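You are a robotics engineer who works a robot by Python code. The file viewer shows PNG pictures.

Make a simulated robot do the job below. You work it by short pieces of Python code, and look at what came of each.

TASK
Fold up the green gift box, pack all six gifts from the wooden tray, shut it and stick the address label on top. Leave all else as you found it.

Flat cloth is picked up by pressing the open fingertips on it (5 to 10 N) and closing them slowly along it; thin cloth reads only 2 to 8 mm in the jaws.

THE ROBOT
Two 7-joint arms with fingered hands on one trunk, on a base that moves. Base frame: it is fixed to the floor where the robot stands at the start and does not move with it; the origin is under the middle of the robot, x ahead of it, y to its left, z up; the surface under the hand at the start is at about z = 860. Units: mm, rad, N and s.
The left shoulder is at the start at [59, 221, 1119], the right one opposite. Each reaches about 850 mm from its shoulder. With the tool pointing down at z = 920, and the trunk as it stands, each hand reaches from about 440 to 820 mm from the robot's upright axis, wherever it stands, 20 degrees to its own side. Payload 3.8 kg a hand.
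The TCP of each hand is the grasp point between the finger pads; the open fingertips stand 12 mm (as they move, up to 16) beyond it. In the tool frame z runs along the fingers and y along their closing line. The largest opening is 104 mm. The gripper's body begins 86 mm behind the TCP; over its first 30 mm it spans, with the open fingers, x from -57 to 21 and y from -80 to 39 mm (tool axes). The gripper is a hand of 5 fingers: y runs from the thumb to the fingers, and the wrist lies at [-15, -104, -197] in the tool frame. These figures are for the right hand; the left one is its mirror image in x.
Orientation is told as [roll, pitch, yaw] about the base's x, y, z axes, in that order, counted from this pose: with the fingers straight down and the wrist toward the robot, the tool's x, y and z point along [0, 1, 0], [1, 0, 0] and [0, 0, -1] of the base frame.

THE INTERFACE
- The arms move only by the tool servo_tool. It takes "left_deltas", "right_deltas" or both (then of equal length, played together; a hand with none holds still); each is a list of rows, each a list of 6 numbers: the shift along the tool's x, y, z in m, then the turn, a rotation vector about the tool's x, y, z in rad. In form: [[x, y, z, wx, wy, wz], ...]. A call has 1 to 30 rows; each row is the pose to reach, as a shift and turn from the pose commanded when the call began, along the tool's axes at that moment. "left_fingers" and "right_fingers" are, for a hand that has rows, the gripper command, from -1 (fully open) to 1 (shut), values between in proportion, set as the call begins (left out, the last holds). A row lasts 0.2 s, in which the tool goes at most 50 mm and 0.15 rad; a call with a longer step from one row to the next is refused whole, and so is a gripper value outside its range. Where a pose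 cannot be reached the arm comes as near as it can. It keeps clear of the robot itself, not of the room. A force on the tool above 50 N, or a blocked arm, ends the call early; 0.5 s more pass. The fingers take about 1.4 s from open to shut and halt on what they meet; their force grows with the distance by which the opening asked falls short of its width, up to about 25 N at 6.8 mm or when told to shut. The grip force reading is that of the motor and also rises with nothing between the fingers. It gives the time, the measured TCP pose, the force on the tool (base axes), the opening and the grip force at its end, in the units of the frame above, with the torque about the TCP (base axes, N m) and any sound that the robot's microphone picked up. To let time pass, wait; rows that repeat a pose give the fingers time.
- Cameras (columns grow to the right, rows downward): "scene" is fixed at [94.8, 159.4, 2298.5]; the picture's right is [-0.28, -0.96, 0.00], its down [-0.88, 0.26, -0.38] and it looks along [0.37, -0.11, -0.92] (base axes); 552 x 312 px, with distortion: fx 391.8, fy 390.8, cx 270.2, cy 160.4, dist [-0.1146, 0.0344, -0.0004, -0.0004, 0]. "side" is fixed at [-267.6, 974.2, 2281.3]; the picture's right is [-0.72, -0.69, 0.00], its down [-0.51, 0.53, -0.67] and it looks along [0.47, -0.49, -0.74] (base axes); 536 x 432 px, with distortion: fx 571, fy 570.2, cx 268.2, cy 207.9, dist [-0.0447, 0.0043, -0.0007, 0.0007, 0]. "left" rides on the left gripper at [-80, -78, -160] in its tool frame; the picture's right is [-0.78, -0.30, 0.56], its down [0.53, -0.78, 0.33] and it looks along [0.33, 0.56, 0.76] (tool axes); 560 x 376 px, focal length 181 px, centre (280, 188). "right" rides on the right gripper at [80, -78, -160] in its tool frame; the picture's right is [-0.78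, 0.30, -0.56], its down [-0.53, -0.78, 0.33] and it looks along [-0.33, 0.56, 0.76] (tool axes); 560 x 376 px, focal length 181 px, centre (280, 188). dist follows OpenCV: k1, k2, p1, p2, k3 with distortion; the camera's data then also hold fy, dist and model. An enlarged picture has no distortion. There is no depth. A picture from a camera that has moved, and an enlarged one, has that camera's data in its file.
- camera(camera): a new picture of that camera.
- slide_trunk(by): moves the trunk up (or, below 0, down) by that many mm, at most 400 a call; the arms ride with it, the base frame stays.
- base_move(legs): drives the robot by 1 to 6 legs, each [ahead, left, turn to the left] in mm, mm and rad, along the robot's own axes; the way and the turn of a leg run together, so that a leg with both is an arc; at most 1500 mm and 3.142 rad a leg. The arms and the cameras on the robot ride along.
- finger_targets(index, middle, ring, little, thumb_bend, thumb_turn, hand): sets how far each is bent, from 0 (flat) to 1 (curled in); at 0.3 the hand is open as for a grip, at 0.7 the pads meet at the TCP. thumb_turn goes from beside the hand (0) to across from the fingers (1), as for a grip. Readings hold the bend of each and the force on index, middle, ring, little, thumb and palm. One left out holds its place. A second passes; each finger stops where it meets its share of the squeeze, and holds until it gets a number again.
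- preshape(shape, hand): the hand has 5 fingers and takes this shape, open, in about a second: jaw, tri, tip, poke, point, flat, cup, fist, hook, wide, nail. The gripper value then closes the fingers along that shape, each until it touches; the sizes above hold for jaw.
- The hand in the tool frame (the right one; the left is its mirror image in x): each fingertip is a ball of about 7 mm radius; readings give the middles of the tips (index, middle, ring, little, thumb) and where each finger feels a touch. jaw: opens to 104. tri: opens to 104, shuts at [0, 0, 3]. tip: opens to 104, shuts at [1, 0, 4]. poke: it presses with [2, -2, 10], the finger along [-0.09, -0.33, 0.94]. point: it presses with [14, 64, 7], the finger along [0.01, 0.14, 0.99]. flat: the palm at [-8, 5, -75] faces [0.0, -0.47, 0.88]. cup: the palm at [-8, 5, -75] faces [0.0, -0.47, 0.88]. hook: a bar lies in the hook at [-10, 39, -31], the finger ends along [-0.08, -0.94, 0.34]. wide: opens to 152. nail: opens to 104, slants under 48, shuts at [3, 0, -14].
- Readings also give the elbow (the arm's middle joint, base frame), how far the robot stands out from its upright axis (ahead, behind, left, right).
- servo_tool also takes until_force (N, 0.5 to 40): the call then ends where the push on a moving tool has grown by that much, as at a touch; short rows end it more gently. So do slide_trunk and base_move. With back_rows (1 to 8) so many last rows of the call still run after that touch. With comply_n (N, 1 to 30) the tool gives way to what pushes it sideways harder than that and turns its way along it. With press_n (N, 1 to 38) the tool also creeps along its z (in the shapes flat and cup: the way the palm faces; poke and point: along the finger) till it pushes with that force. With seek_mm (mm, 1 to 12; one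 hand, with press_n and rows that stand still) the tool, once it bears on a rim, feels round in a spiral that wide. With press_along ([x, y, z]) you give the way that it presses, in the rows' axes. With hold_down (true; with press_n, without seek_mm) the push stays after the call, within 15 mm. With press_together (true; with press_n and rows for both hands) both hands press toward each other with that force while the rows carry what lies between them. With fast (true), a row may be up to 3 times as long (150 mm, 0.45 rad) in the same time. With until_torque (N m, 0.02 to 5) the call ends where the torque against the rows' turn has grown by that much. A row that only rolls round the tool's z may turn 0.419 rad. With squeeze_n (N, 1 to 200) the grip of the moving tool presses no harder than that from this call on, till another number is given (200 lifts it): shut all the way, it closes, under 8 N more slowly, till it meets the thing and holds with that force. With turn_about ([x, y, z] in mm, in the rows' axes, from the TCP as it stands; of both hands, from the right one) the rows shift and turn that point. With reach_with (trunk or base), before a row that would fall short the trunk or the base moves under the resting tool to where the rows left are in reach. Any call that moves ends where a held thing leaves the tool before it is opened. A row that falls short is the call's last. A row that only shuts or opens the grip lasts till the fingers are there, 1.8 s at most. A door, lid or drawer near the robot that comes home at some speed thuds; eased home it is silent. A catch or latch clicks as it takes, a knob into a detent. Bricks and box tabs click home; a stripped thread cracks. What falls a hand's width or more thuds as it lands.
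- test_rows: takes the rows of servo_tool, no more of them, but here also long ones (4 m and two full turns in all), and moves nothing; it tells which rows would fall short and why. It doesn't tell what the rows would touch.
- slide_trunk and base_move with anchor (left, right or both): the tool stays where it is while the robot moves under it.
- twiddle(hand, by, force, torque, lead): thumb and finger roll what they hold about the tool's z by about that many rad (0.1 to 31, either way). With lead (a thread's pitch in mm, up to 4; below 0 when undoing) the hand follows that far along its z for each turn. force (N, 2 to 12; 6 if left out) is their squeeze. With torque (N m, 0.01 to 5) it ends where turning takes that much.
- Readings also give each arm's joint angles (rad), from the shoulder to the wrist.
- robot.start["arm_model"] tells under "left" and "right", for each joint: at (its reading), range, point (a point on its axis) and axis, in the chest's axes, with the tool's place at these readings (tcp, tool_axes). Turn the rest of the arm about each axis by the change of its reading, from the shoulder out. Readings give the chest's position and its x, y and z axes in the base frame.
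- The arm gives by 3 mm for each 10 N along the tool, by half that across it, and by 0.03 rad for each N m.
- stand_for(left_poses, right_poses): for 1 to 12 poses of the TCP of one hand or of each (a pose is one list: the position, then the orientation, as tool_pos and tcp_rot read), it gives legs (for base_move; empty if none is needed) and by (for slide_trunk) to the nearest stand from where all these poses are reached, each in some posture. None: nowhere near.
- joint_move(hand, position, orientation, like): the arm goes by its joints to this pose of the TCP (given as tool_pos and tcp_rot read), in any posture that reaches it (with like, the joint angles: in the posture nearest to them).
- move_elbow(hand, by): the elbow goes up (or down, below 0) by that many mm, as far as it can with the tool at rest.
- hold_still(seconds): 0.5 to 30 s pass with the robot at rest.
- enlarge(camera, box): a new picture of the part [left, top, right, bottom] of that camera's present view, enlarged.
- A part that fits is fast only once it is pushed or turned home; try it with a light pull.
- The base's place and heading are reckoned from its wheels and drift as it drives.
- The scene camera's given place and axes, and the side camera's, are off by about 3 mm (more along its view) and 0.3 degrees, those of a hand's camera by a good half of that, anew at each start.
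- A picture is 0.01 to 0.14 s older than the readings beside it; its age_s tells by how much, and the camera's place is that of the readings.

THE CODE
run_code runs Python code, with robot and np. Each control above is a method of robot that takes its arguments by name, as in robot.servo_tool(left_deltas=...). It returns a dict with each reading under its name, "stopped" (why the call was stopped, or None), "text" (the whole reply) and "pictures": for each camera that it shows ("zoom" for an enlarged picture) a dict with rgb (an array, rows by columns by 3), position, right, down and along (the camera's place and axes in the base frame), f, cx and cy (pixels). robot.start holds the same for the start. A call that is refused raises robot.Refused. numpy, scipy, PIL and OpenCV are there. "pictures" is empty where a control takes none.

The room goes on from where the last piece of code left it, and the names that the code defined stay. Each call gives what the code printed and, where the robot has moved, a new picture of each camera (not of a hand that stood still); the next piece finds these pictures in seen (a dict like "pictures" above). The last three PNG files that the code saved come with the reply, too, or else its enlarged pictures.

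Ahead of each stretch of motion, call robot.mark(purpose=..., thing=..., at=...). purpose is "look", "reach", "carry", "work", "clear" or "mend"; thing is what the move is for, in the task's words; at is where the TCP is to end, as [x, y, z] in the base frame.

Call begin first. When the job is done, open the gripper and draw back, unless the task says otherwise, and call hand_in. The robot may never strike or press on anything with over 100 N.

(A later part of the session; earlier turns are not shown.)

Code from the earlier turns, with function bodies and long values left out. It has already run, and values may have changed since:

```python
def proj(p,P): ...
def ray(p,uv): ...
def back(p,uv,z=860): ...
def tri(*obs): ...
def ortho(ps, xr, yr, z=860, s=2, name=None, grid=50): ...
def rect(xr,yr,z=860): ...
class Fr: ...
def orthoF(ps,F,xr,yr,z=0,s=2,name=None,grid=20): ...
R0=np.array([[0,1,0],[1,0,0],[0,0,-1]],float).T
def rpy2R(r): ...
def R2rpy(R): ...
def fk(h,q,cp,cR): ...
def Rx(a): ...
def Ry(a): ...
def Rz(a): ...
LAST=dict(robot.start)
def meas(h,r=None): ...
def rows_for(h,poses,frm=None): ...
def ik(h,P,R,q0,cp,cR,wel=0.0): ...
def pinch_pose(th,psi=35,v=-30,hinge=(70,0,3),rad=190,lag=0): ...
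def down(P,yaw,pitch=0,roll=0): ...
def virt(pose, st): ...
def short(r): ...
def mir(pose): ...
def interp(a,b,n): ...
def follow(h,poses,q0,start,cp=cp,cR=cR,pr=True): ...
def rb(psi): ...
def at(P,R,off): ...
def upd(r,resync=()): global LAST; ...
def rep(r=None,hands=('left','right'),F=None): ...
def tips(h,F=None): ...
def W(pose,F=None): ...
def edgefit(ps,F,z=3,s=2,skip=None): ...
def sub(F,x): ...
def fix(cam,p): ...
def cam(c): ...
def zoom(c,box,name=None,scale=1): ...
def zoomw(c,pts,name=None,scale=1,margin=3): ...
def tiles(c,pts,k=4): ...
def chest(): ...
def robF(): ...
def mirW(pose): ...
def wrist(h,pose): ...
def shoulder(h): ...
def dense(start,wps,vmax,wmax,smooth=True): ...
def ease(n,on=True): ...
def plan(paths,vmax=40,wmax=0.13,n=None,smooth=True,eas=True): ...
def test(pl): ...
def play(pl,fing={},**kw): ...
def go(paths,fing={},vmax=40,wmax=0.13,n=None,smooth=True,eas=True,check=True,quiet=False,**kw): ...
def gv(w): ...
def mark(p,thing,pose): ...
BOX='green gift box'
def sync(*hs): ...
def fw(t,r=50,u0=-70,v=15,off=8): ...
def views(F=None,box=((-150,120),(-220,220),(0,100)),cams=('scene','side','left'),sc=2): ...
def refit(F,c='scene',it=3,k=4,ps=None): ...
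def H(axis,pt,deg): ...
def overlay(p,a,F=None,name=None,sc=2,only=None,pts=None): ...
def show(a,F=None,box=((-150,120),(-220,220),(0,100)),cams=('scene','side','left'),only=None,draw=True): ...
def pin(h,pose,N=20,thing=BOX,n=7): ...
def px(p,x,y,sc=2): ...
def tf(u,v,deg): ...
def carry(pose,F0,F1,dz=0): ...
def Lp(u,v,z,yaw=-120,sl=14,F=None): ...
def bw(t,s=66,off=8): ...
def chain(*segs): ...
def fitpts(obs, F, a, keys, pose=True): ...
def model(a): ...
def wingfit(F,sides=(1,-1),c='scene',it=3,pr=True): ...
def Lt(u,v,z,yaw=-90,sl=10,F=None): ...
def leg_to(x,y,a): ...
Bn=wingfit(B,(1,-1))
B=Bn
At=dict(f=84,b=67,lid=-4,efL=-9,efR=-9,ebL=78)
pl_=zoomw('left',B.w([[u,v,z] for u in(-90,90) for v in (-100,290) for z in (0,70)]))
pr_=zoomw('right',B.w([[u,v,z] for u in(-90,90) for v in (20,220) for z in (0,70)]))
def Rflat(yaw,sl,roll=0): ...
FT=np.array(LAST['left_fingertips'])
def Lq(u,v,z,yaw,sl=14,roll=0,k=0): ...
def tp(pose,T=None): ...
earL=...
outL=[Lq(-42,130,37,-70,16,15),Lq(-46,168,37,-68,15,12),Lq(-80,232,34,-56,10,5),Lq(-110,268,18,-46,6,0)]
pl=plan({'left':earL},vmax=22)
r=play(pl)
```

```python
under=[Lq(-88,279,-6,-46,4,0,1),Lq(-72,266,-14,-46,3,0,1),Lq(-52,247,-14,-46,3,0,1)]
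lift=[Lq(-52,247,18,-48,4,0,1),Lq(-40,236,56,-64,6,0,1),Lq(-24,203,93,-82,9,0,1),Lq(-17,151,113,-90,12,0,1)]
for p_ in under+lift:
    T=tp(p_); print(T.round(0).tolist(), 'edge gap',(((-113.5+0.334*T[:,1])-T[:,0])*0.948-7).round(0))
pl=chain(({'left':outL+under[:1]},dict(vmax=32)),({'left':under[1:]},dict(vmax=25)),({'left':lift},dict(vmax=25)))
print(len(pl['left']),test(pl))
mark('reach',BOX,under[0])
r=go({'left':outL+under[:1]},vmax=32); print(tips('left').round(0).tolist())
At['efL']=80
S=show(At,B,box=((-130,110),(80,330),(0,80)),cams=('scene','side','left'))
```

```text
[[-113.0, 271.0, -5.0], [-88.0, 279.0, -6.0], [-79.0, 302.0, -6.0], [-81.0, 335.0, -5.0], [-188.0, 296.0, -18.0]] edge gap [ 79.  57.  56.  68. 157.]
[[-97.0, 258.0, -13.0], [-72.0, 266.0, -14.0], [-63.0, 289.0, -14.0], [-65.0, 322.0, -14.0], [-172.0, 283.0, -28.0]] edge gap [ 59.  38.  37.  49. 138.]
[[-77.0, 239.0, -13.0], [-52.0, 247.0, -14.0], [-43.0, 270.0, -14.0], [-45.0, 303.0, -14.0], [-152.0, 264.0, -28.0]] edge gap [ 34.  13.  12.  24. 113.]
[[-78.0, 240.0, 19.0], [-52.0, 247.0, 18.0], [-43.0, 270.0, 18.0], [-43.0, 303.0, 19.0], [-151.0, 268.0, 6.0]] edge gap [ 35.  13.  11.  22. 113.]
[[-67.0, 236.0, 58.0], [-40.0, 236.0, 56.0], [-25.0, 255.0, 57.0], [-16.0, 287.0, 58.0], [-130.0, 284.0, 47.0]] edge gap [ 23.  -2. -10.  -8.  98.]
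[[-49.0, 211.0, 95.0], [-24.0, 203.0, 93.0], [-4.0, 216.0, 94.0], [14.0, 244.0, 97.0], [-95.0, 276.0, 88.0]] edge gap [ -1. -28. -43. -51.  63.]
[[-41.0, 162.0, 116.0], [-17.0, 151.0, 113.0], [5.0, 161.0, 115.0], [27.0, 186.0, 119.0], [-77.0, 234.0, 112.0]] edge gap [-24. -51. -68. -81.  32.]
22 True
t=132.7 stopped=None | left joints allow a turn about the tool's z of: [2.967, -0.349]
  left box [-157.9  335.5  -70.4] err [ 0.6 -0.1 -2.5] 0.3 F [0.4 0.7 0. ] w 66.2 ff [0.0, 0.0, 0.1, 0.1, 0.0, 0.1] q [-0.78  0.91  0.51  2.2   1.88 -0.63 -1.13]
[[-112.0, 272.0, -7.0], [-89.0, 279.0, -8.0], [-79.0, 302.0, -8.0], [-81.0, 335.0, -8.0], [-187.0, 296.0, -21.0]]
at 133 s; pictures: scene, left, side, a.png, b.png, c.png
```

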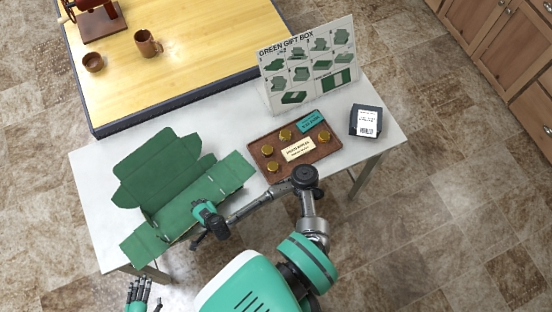

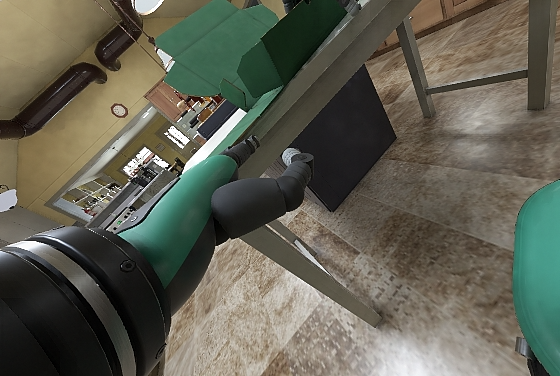

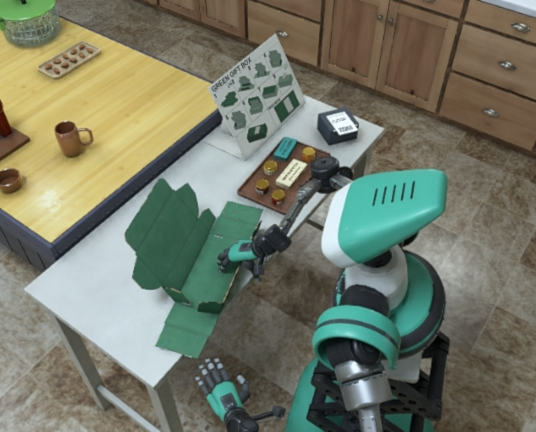

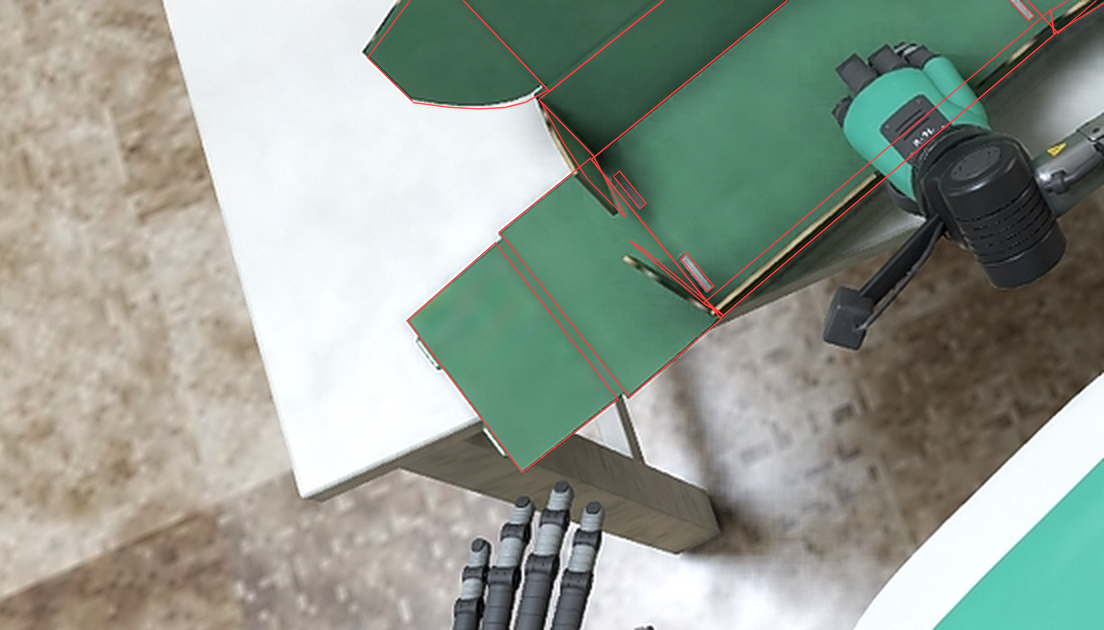

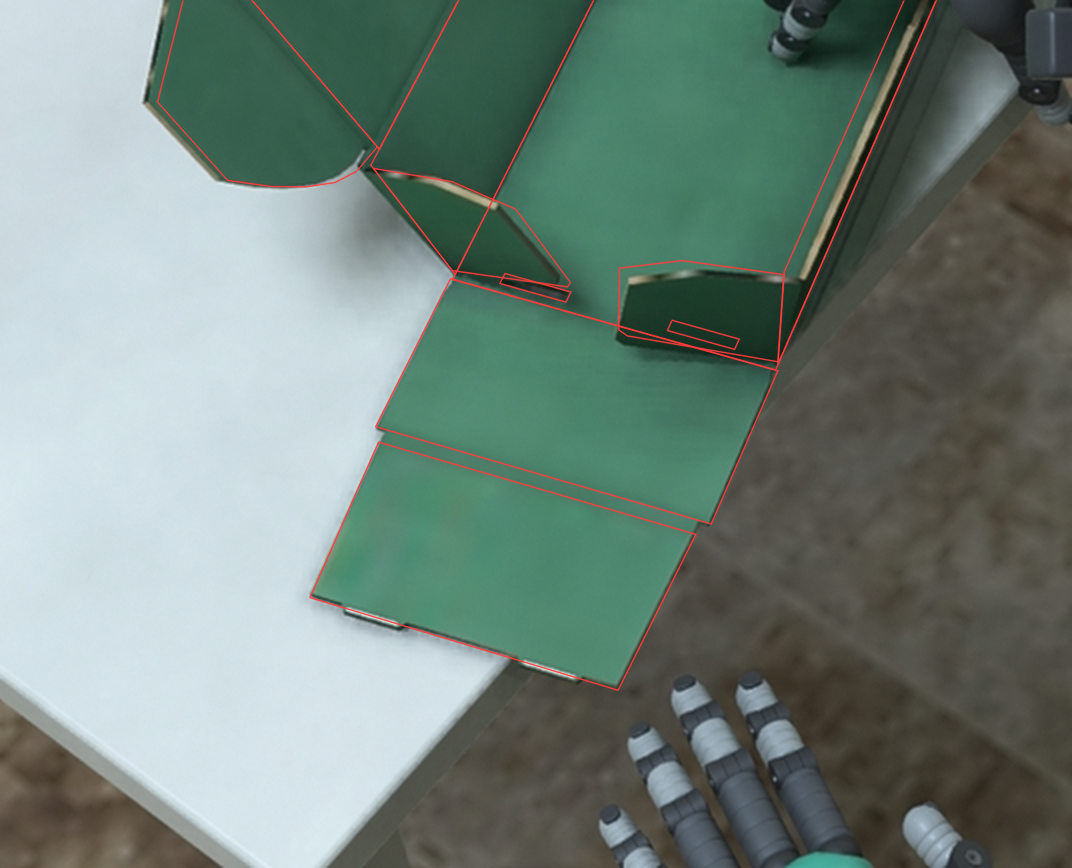

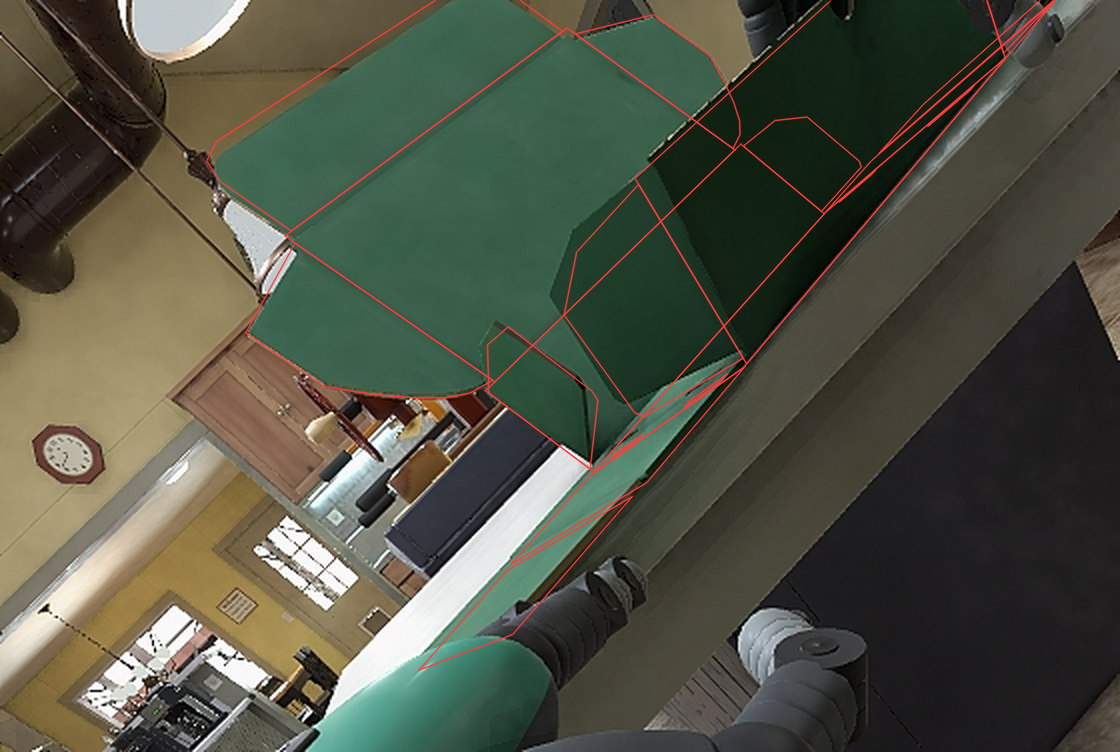

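```python
box=B.w([[u,v,z] for u in(-100,110) for v in (110,190) for z in (0,85)])
Z={c:zoomw(c,box) for c in ('scene','side','right')}
At.update(f=80,efL=73,b=66,ebL=80)
for c,n in zip(Z,('a.png','b.png','c.png')): overlay(Z[c],At,B,n,only=['f','b','efL','ebL','base'])
```

```text
at 133 s; pictures: a.png, b.png, c.png
```

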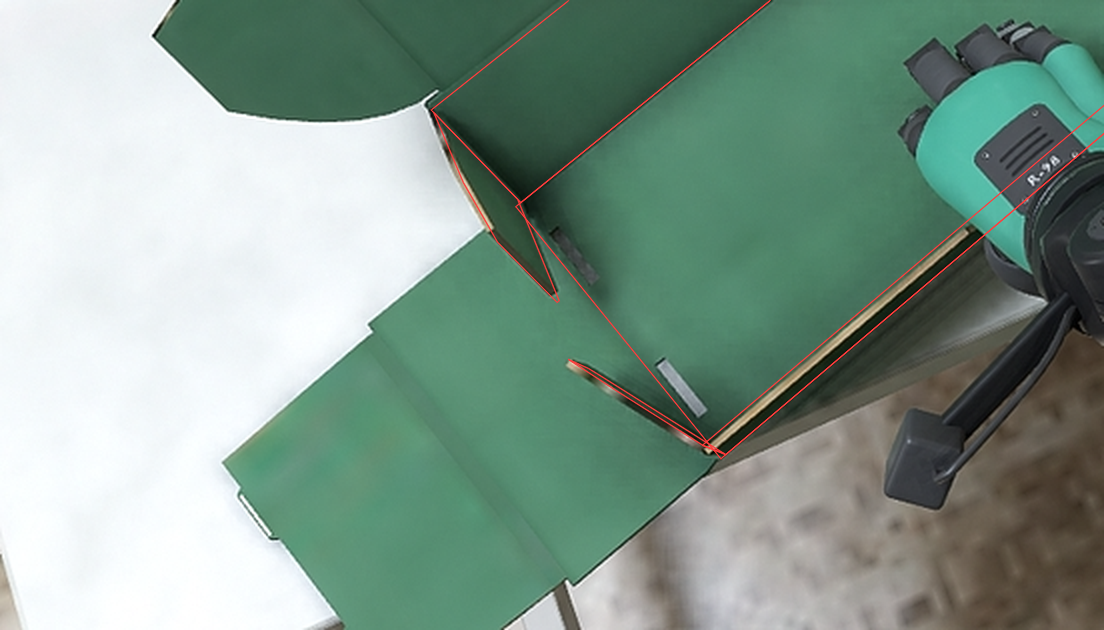

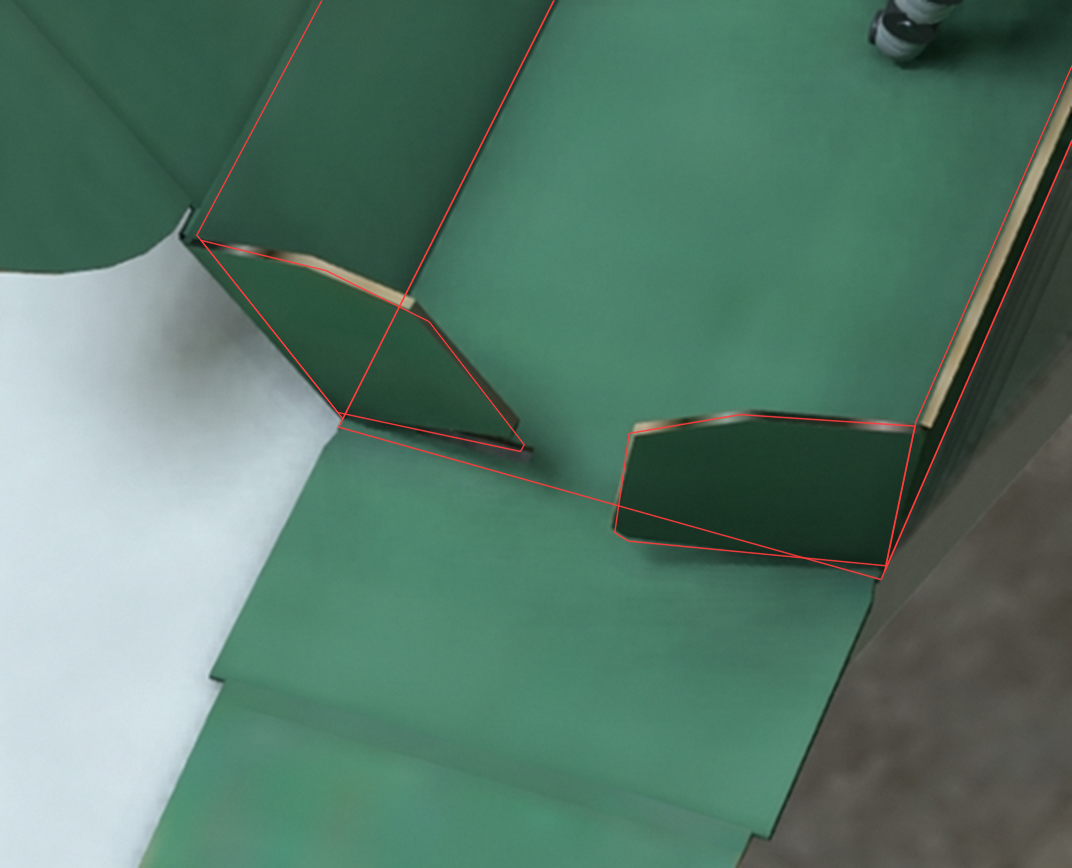

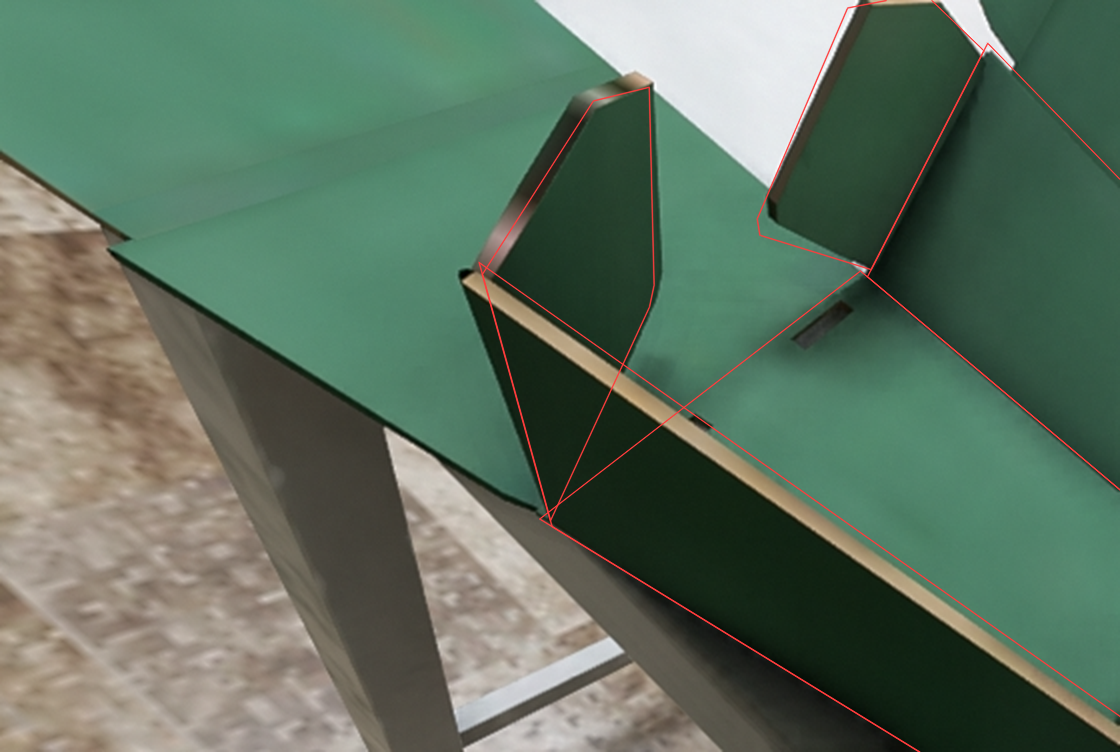

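```python
At.update(f=78,b=64,efL=73,ebL=80)
under=[Lq(-72,266,-13,-46,3,0,1),Lq(-51,246,-13,-46,3,0,1)]
lift=[Lq(-51,247,18,-48,4,0,1),Lq(-40,236,56,-64,6,0,1),Lq(-24,203,93,-82,9,0,1),Lq(-17,153,113,-90,12,0,1)]
pl=chain(({'left':under},dict(vmax=25)),({'left':lift},dict(vmax=22)))
assert test(pl)
mark('work',BOX,lift[-1])
r=play(pl); rep(r); print(tips('left').round(0).tolist())
At.update(oL=86,efL=88,ebL=86)
S=show(At,B,box=((-110,110),(60,260),(0,160)),cams=('scene','side','right'))
```

```text
t=136.6 stopped=None | left joints allow a turn about the tool's z of: [2.094, -3.665]
  left box [-27.3 252.5  63.7] err [ 1.1  2.  -0.5] 0.2 F [-0.5  1.5  0.3] w 66.2 ff [0.0, 0.8, 0.0, 0.0, 0.0, 0.0] q [ 0.91  0.9  -0.53  1.63  1.92 -1.47 -1.08]
  right box [-78.1  -9.5  10.3] err [4.  1.9 5.3] 2.6 F [ 1.7 -1.2 18.2] w 102.0 ff [0.0, 18.7, 0.1, 0.1, 0.1, 0.1] q [ 1.29  0.78 -1.33  2.31  0.58 -1.61  1.4 ]
[[-39.0, 166.0, 116.0], [-16.0, 156.0, 111.0], [6.0, 165.0, 114.0], [28.0, 190.0, 118.0], [-76.0, 238.0, 112.0]]
at 137 s; pictures: scene, left, side, a.png, b.png, c.png
```

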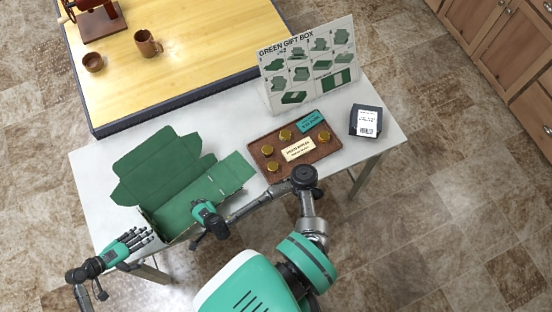

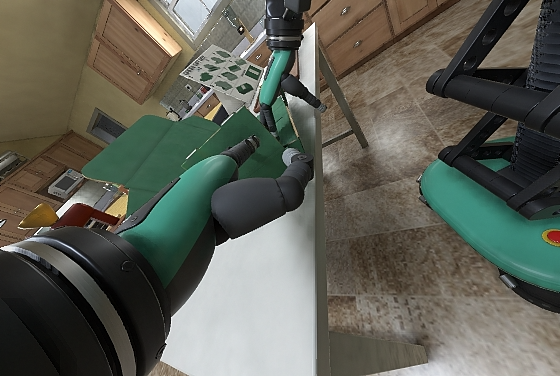

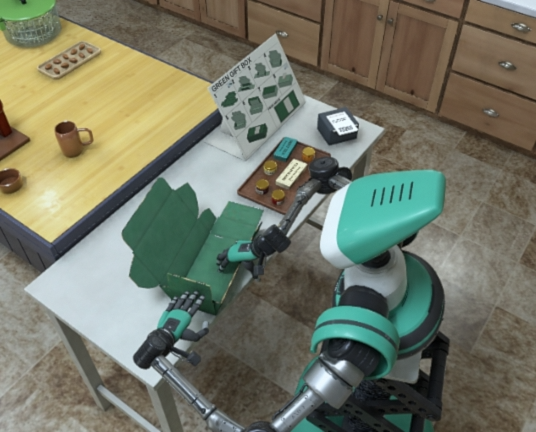

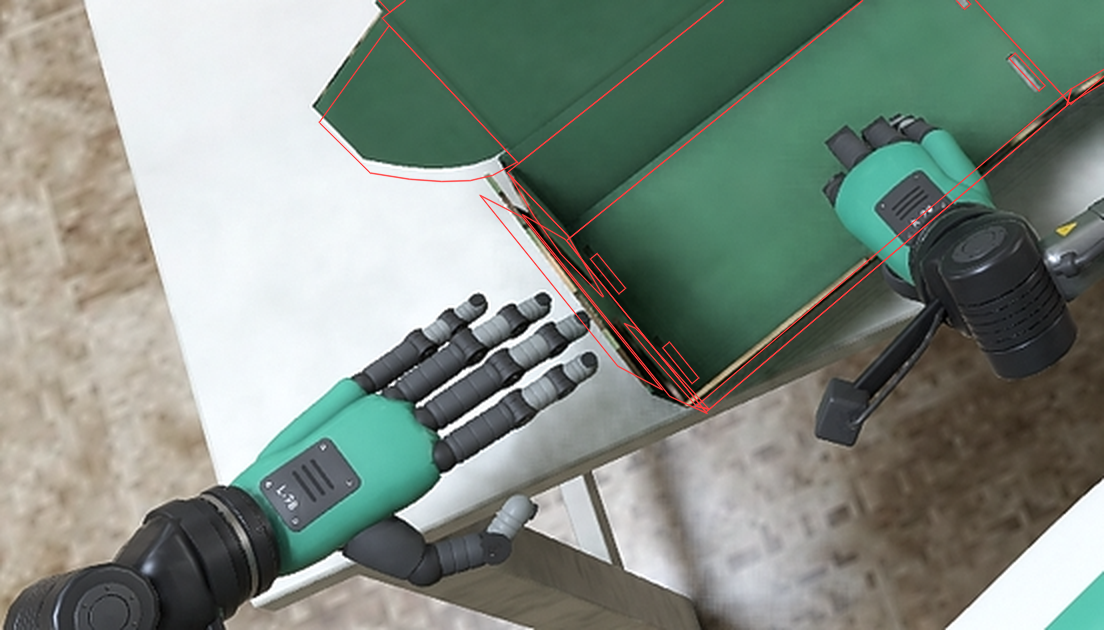

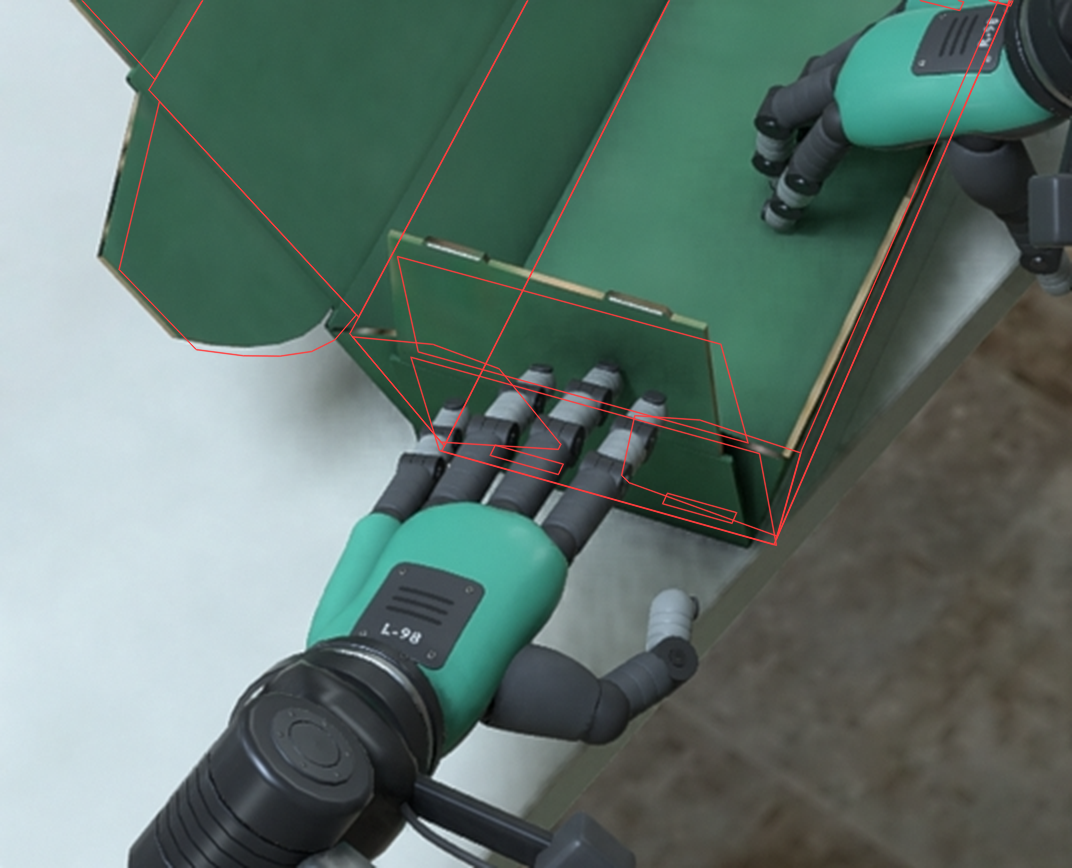

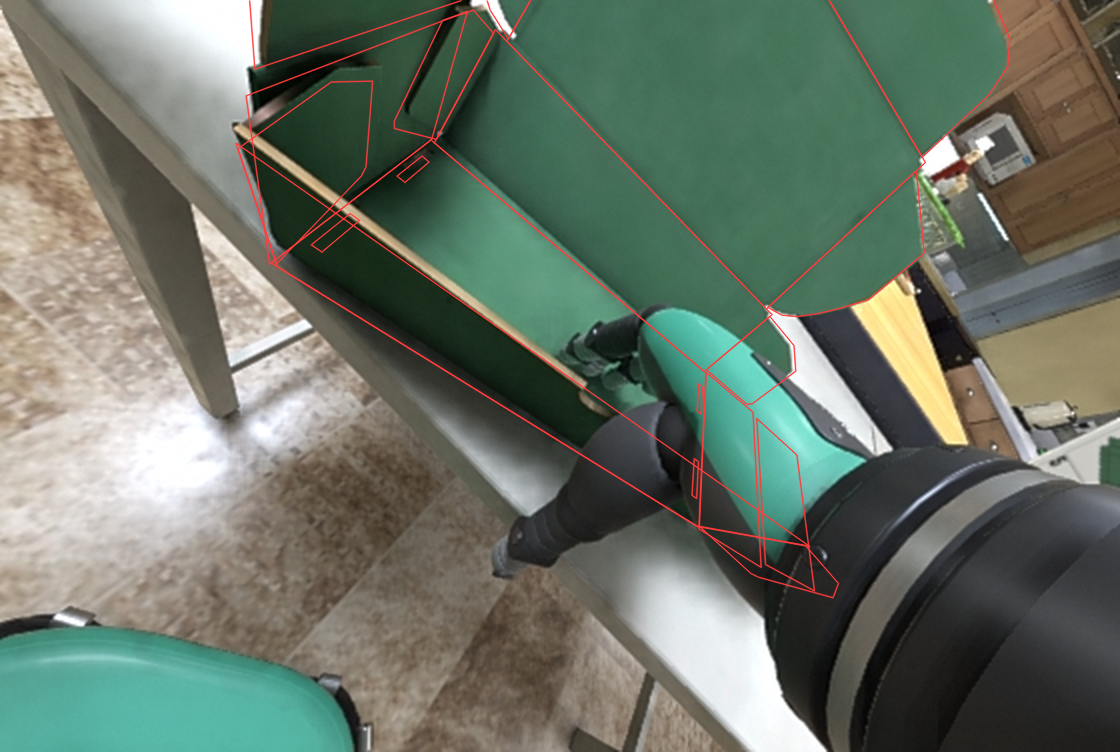

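```python
Bn=wingfit(B,(-1,))
box=Bn.w([[u,v,z] for u in(-100,110) for v in (110,190) for z in (0,160)])
Z={c:zoomw(c,box) for c in ('scene','side')}
Z['right']=zoom('right',[90,0,290,134])
At.update(oL=82,sL=6,iL=6,efL=85,ebL=82)
for c,n in zip(Z,('a.png','b.png','c.png')): overlay(Z[c],At,Bn,n,only=['f','b','efL','ebL','base','oL','iL'])
```

```text
wingfit [8.9 1.8 0. ] 16.72 63 0.23
at 137 s; pictures: a.png, b.png, c.png
```

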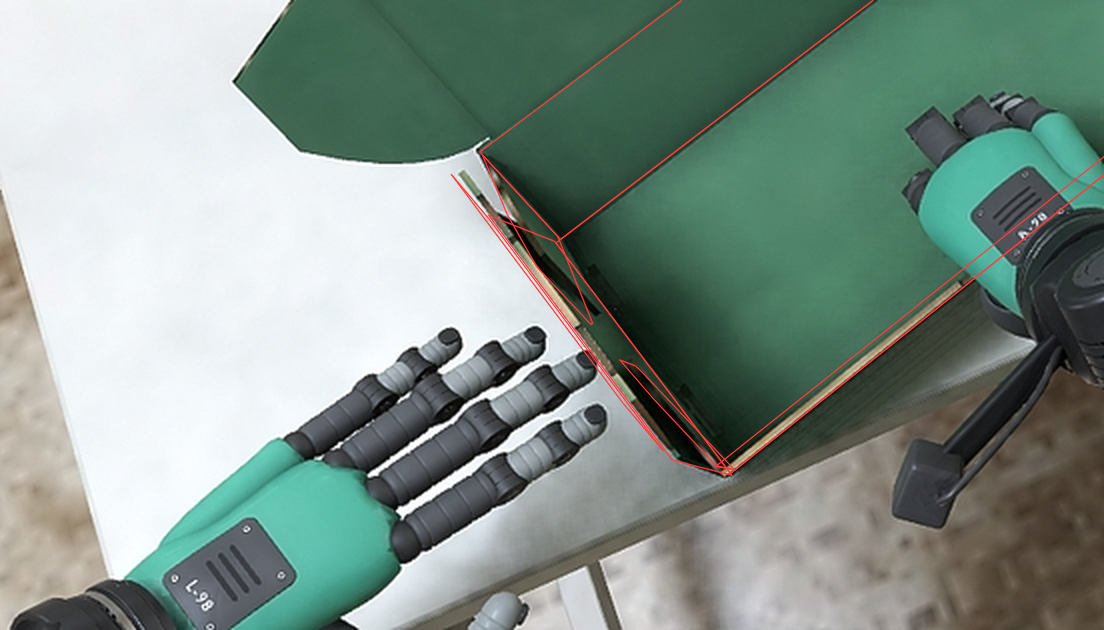

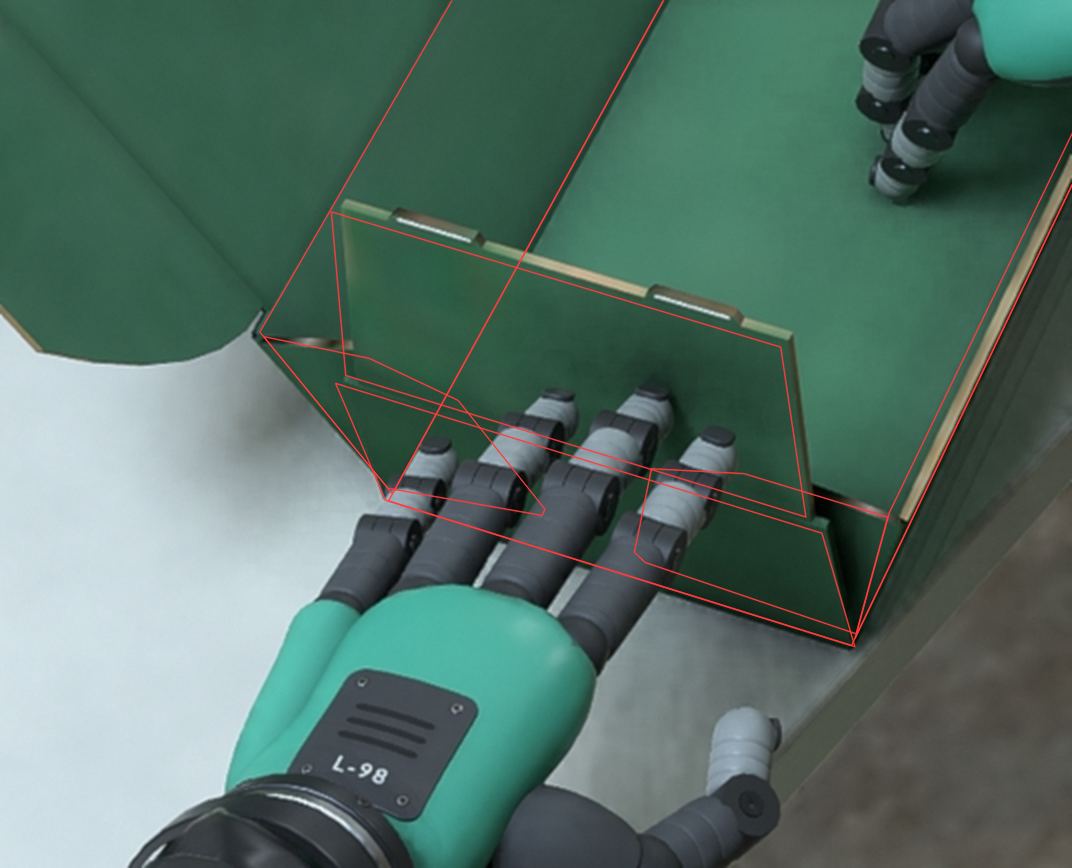

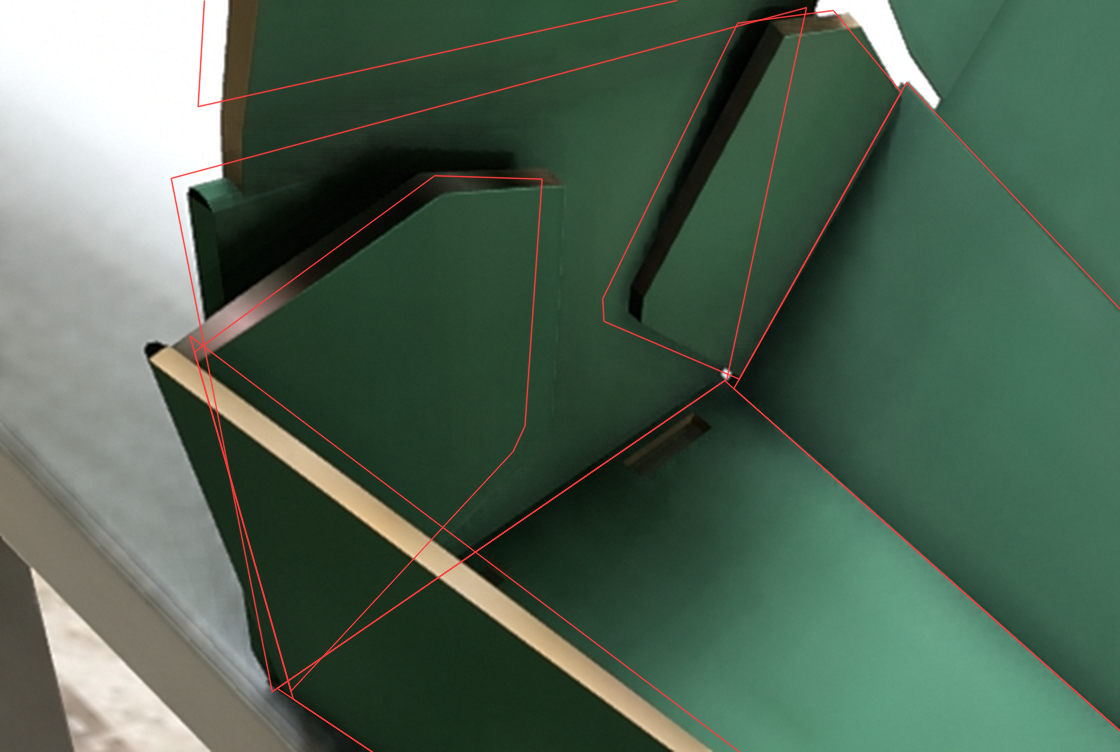

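```python
B=Bn; B2=B
P,R=meas('right'); print(B.l(P).round(1), np.degrees(R2rpy(B.R.T@R)).round(1)); T=tips('right'); print(T.round(1).tolist())
# keep the middle fingertip in place, opening 102 -> 72, lean 8 deg forward
Rn=B.R@down((0,0,0),0,-8)[1]
tipw=B.w(T[1]); tgt=at(tipw,Rn,(-11,60.2-15,5.5))
print(B.l(tgt[0]).round(1))
sync('right')
pl=plan({'right':[tgt]},vmax=10,n=3,eas=False); pl['right']+= [pl['right'][-1]]*5
mark('work',BOX,tgt)
r=upd(robot.servo_tool(right_deltas=rows_for('right',pl['right']),right_fingers=gv(72),press_n=19,hold_down=True))
sync('right'); rep(r); print(tips('right').round(1).tolist())
Bn=wingfit(B,(-1,))
At.update(f=87,oL=84,sL=5,iL=5)
S=show(At,Bn,box=((-110,110),(-60,200),(0,160)),cams=('scene','side','right'))
```

```text
[-82.6 -13.4  10.3] [-0.1 -2.6  1.9]
[[-25.2, -5.5, 9.9], [-20.8, -21.8, 9.9], [-22.3, -37.5, 14.0], [-25.1, -53.9, 33.2], [-142.7, -15.0, 5.5]]
[-64.8 -10.8  21.7]
t=138.7 stopped=None | right joints allow a turn about the tool's z of: [1.92, -3.84]
  left box [-39.6 249.7  63.8] err [ 1.3  1.7 -0.4] 0.2 F [-0.2  1.5  1.2] w 66.7 ff [0.0, 0.8, 0.0, 0.0, 0.1, 0.1] q [ 0.91  0.9  -0.53  1.64  1.93 -1.47 -1.08]
  right box [-62.1 -11.3  22.4] err [0. 0. 0.] 0.0 F [ 8.  -1.7 19.1] w 74.7 ff [0.0, 19.3, 0.0, 0.1, 0.0, 0.0] q [ 1.34  0.7  -1.24  2.11  0.84 -1.66  1.3 ]
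[[-16.3, -4.7, 11.3], [-18.9, -22.5, 12.5], [-17.9, -38.0, 16.7], [-15.5, -55.5, 28.5], [-106.1, -11.0, 26.3]]
wingfit [9.  1.8 0. ] 16.65 64 0.24
at 139 s; pictures: scene, right, side, a.png, b.png, c.png
```

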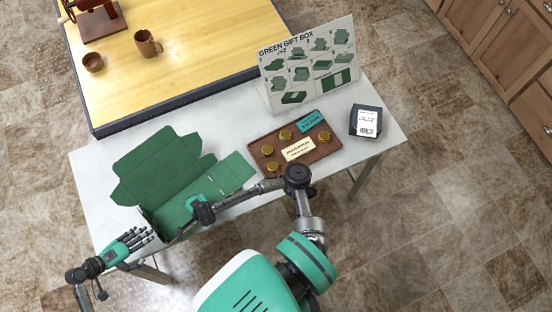

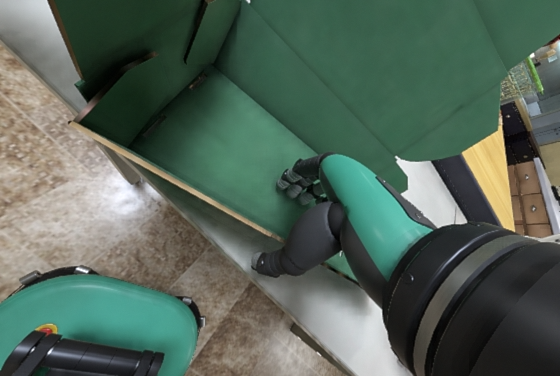

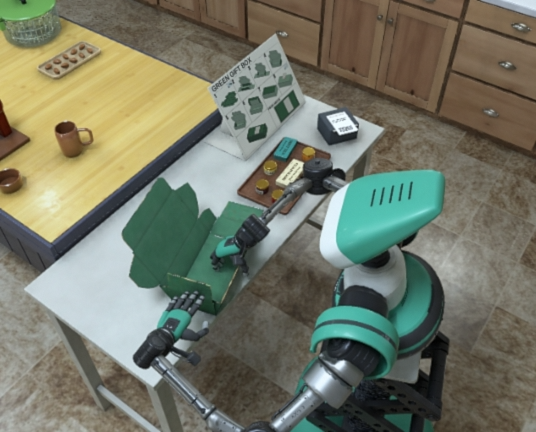

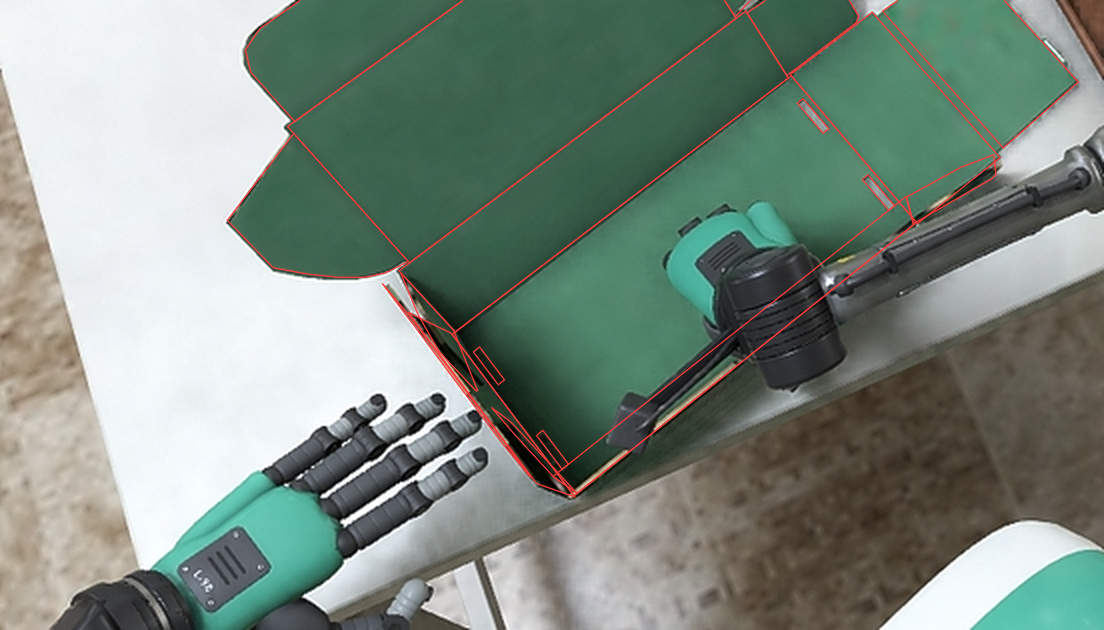

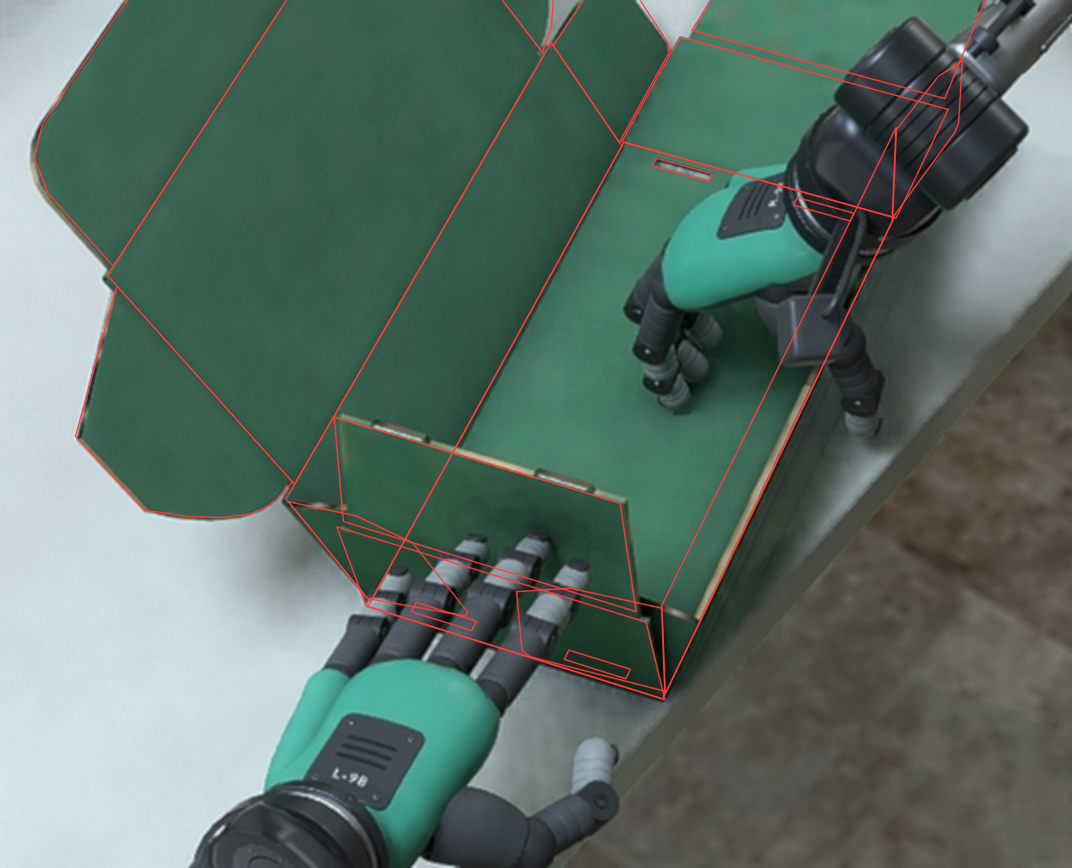

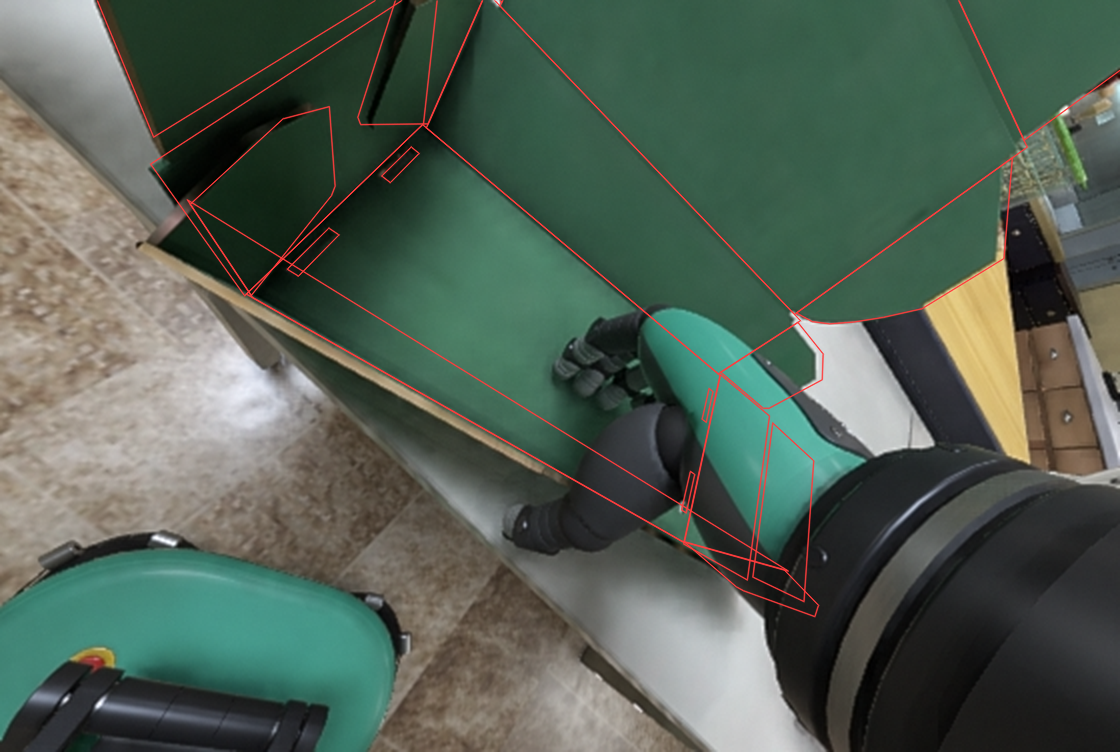

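```python
B=Bn; B2=B
Xs=[tri(px(S['side'],*a),px(S['right'],*b)) for a,b in (((862,425),(518,522)),((866,385),(548,532)),((848,340),(590,515)),((795,310),(650,455)))]
P,R=meas('right')
for X,e in Xs: print(B.l(X).round(0),(R.T@(X-P)).round(0),e)
```

```text
[-106.   -8.   25.] [  3. -43.   4.] [0.3 0.3]
[-106.  -12.   49.] [ -1. -47. -20.] [0.6 0.6]
[-94. -22.  62.] [-11. -37. -34.] [1.9 1.9]
[-84.   9. 121.] [ 20. -36. -94.] [0.2 0.2]
at 139 s; pictures: none, as the robot has not moved
```

```python
P,R=meas('right')
tgt=(P+R@np.array([0,11.0,0]),R)
pl=plan({'right':[tgt]},vmax=10,n=2,eas=False); pl['right']+= [pl['right'][-1]]*4
mark('work',BOX,tgt)
r=upd(robot.servo_tool(right_deltas=rows_for('right',pl['right']),right_fingers=gv(48),press_n=19,hold_down=True))
sync('right'); rep(r); print(tips('right').round(1).tolist())
Bn=wingfit(B,(-1,))
At.update(f=87,oL=84,sL=5,iL=5)
S=show(At,Bn,box=((-110,110),(-60,200),(0,160)),cams=('scene','side','right'))
```

```text
t=140.4 stopped=None | right joints allow a turn about the tool's z of: [2.269, -3.84]
  left box [-41.  250.1  63.6] err [ 0.3  2.2 -0.6] 0.2 F [0.4 1.3 0.6] w 66.4 ff [0.1, 0.6, 0.0, 0.1, 0.0, 0.0] q [ 0.91  0.9  -0.53  1.64  1.93 -1.47 -1.08]
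  right box [-56.1  -9.3  18. ] err [0. 0. 0.] 0.0 F [-1.5  0.8 15.8] w 39.9 ff [12.7, 2.9, 0.1, 0.1, 0.8, 0.0] q [ 1.33  0.69 -1.23  2.07  0.86 -1.64  1.27]
[[-32.2, -3.4, 10.6], [-29.3, -20.6, 10.7], [-29.5, -36.3, 12.6], [-25.4, -51.7, 24.4], [-79.8, -8.5, 19.3]]
wingfit [9.  1.8 0. ] 16.69 63 0.12
at 140 s; pictures: scene, right, side, a.png, b.png, c.png
```

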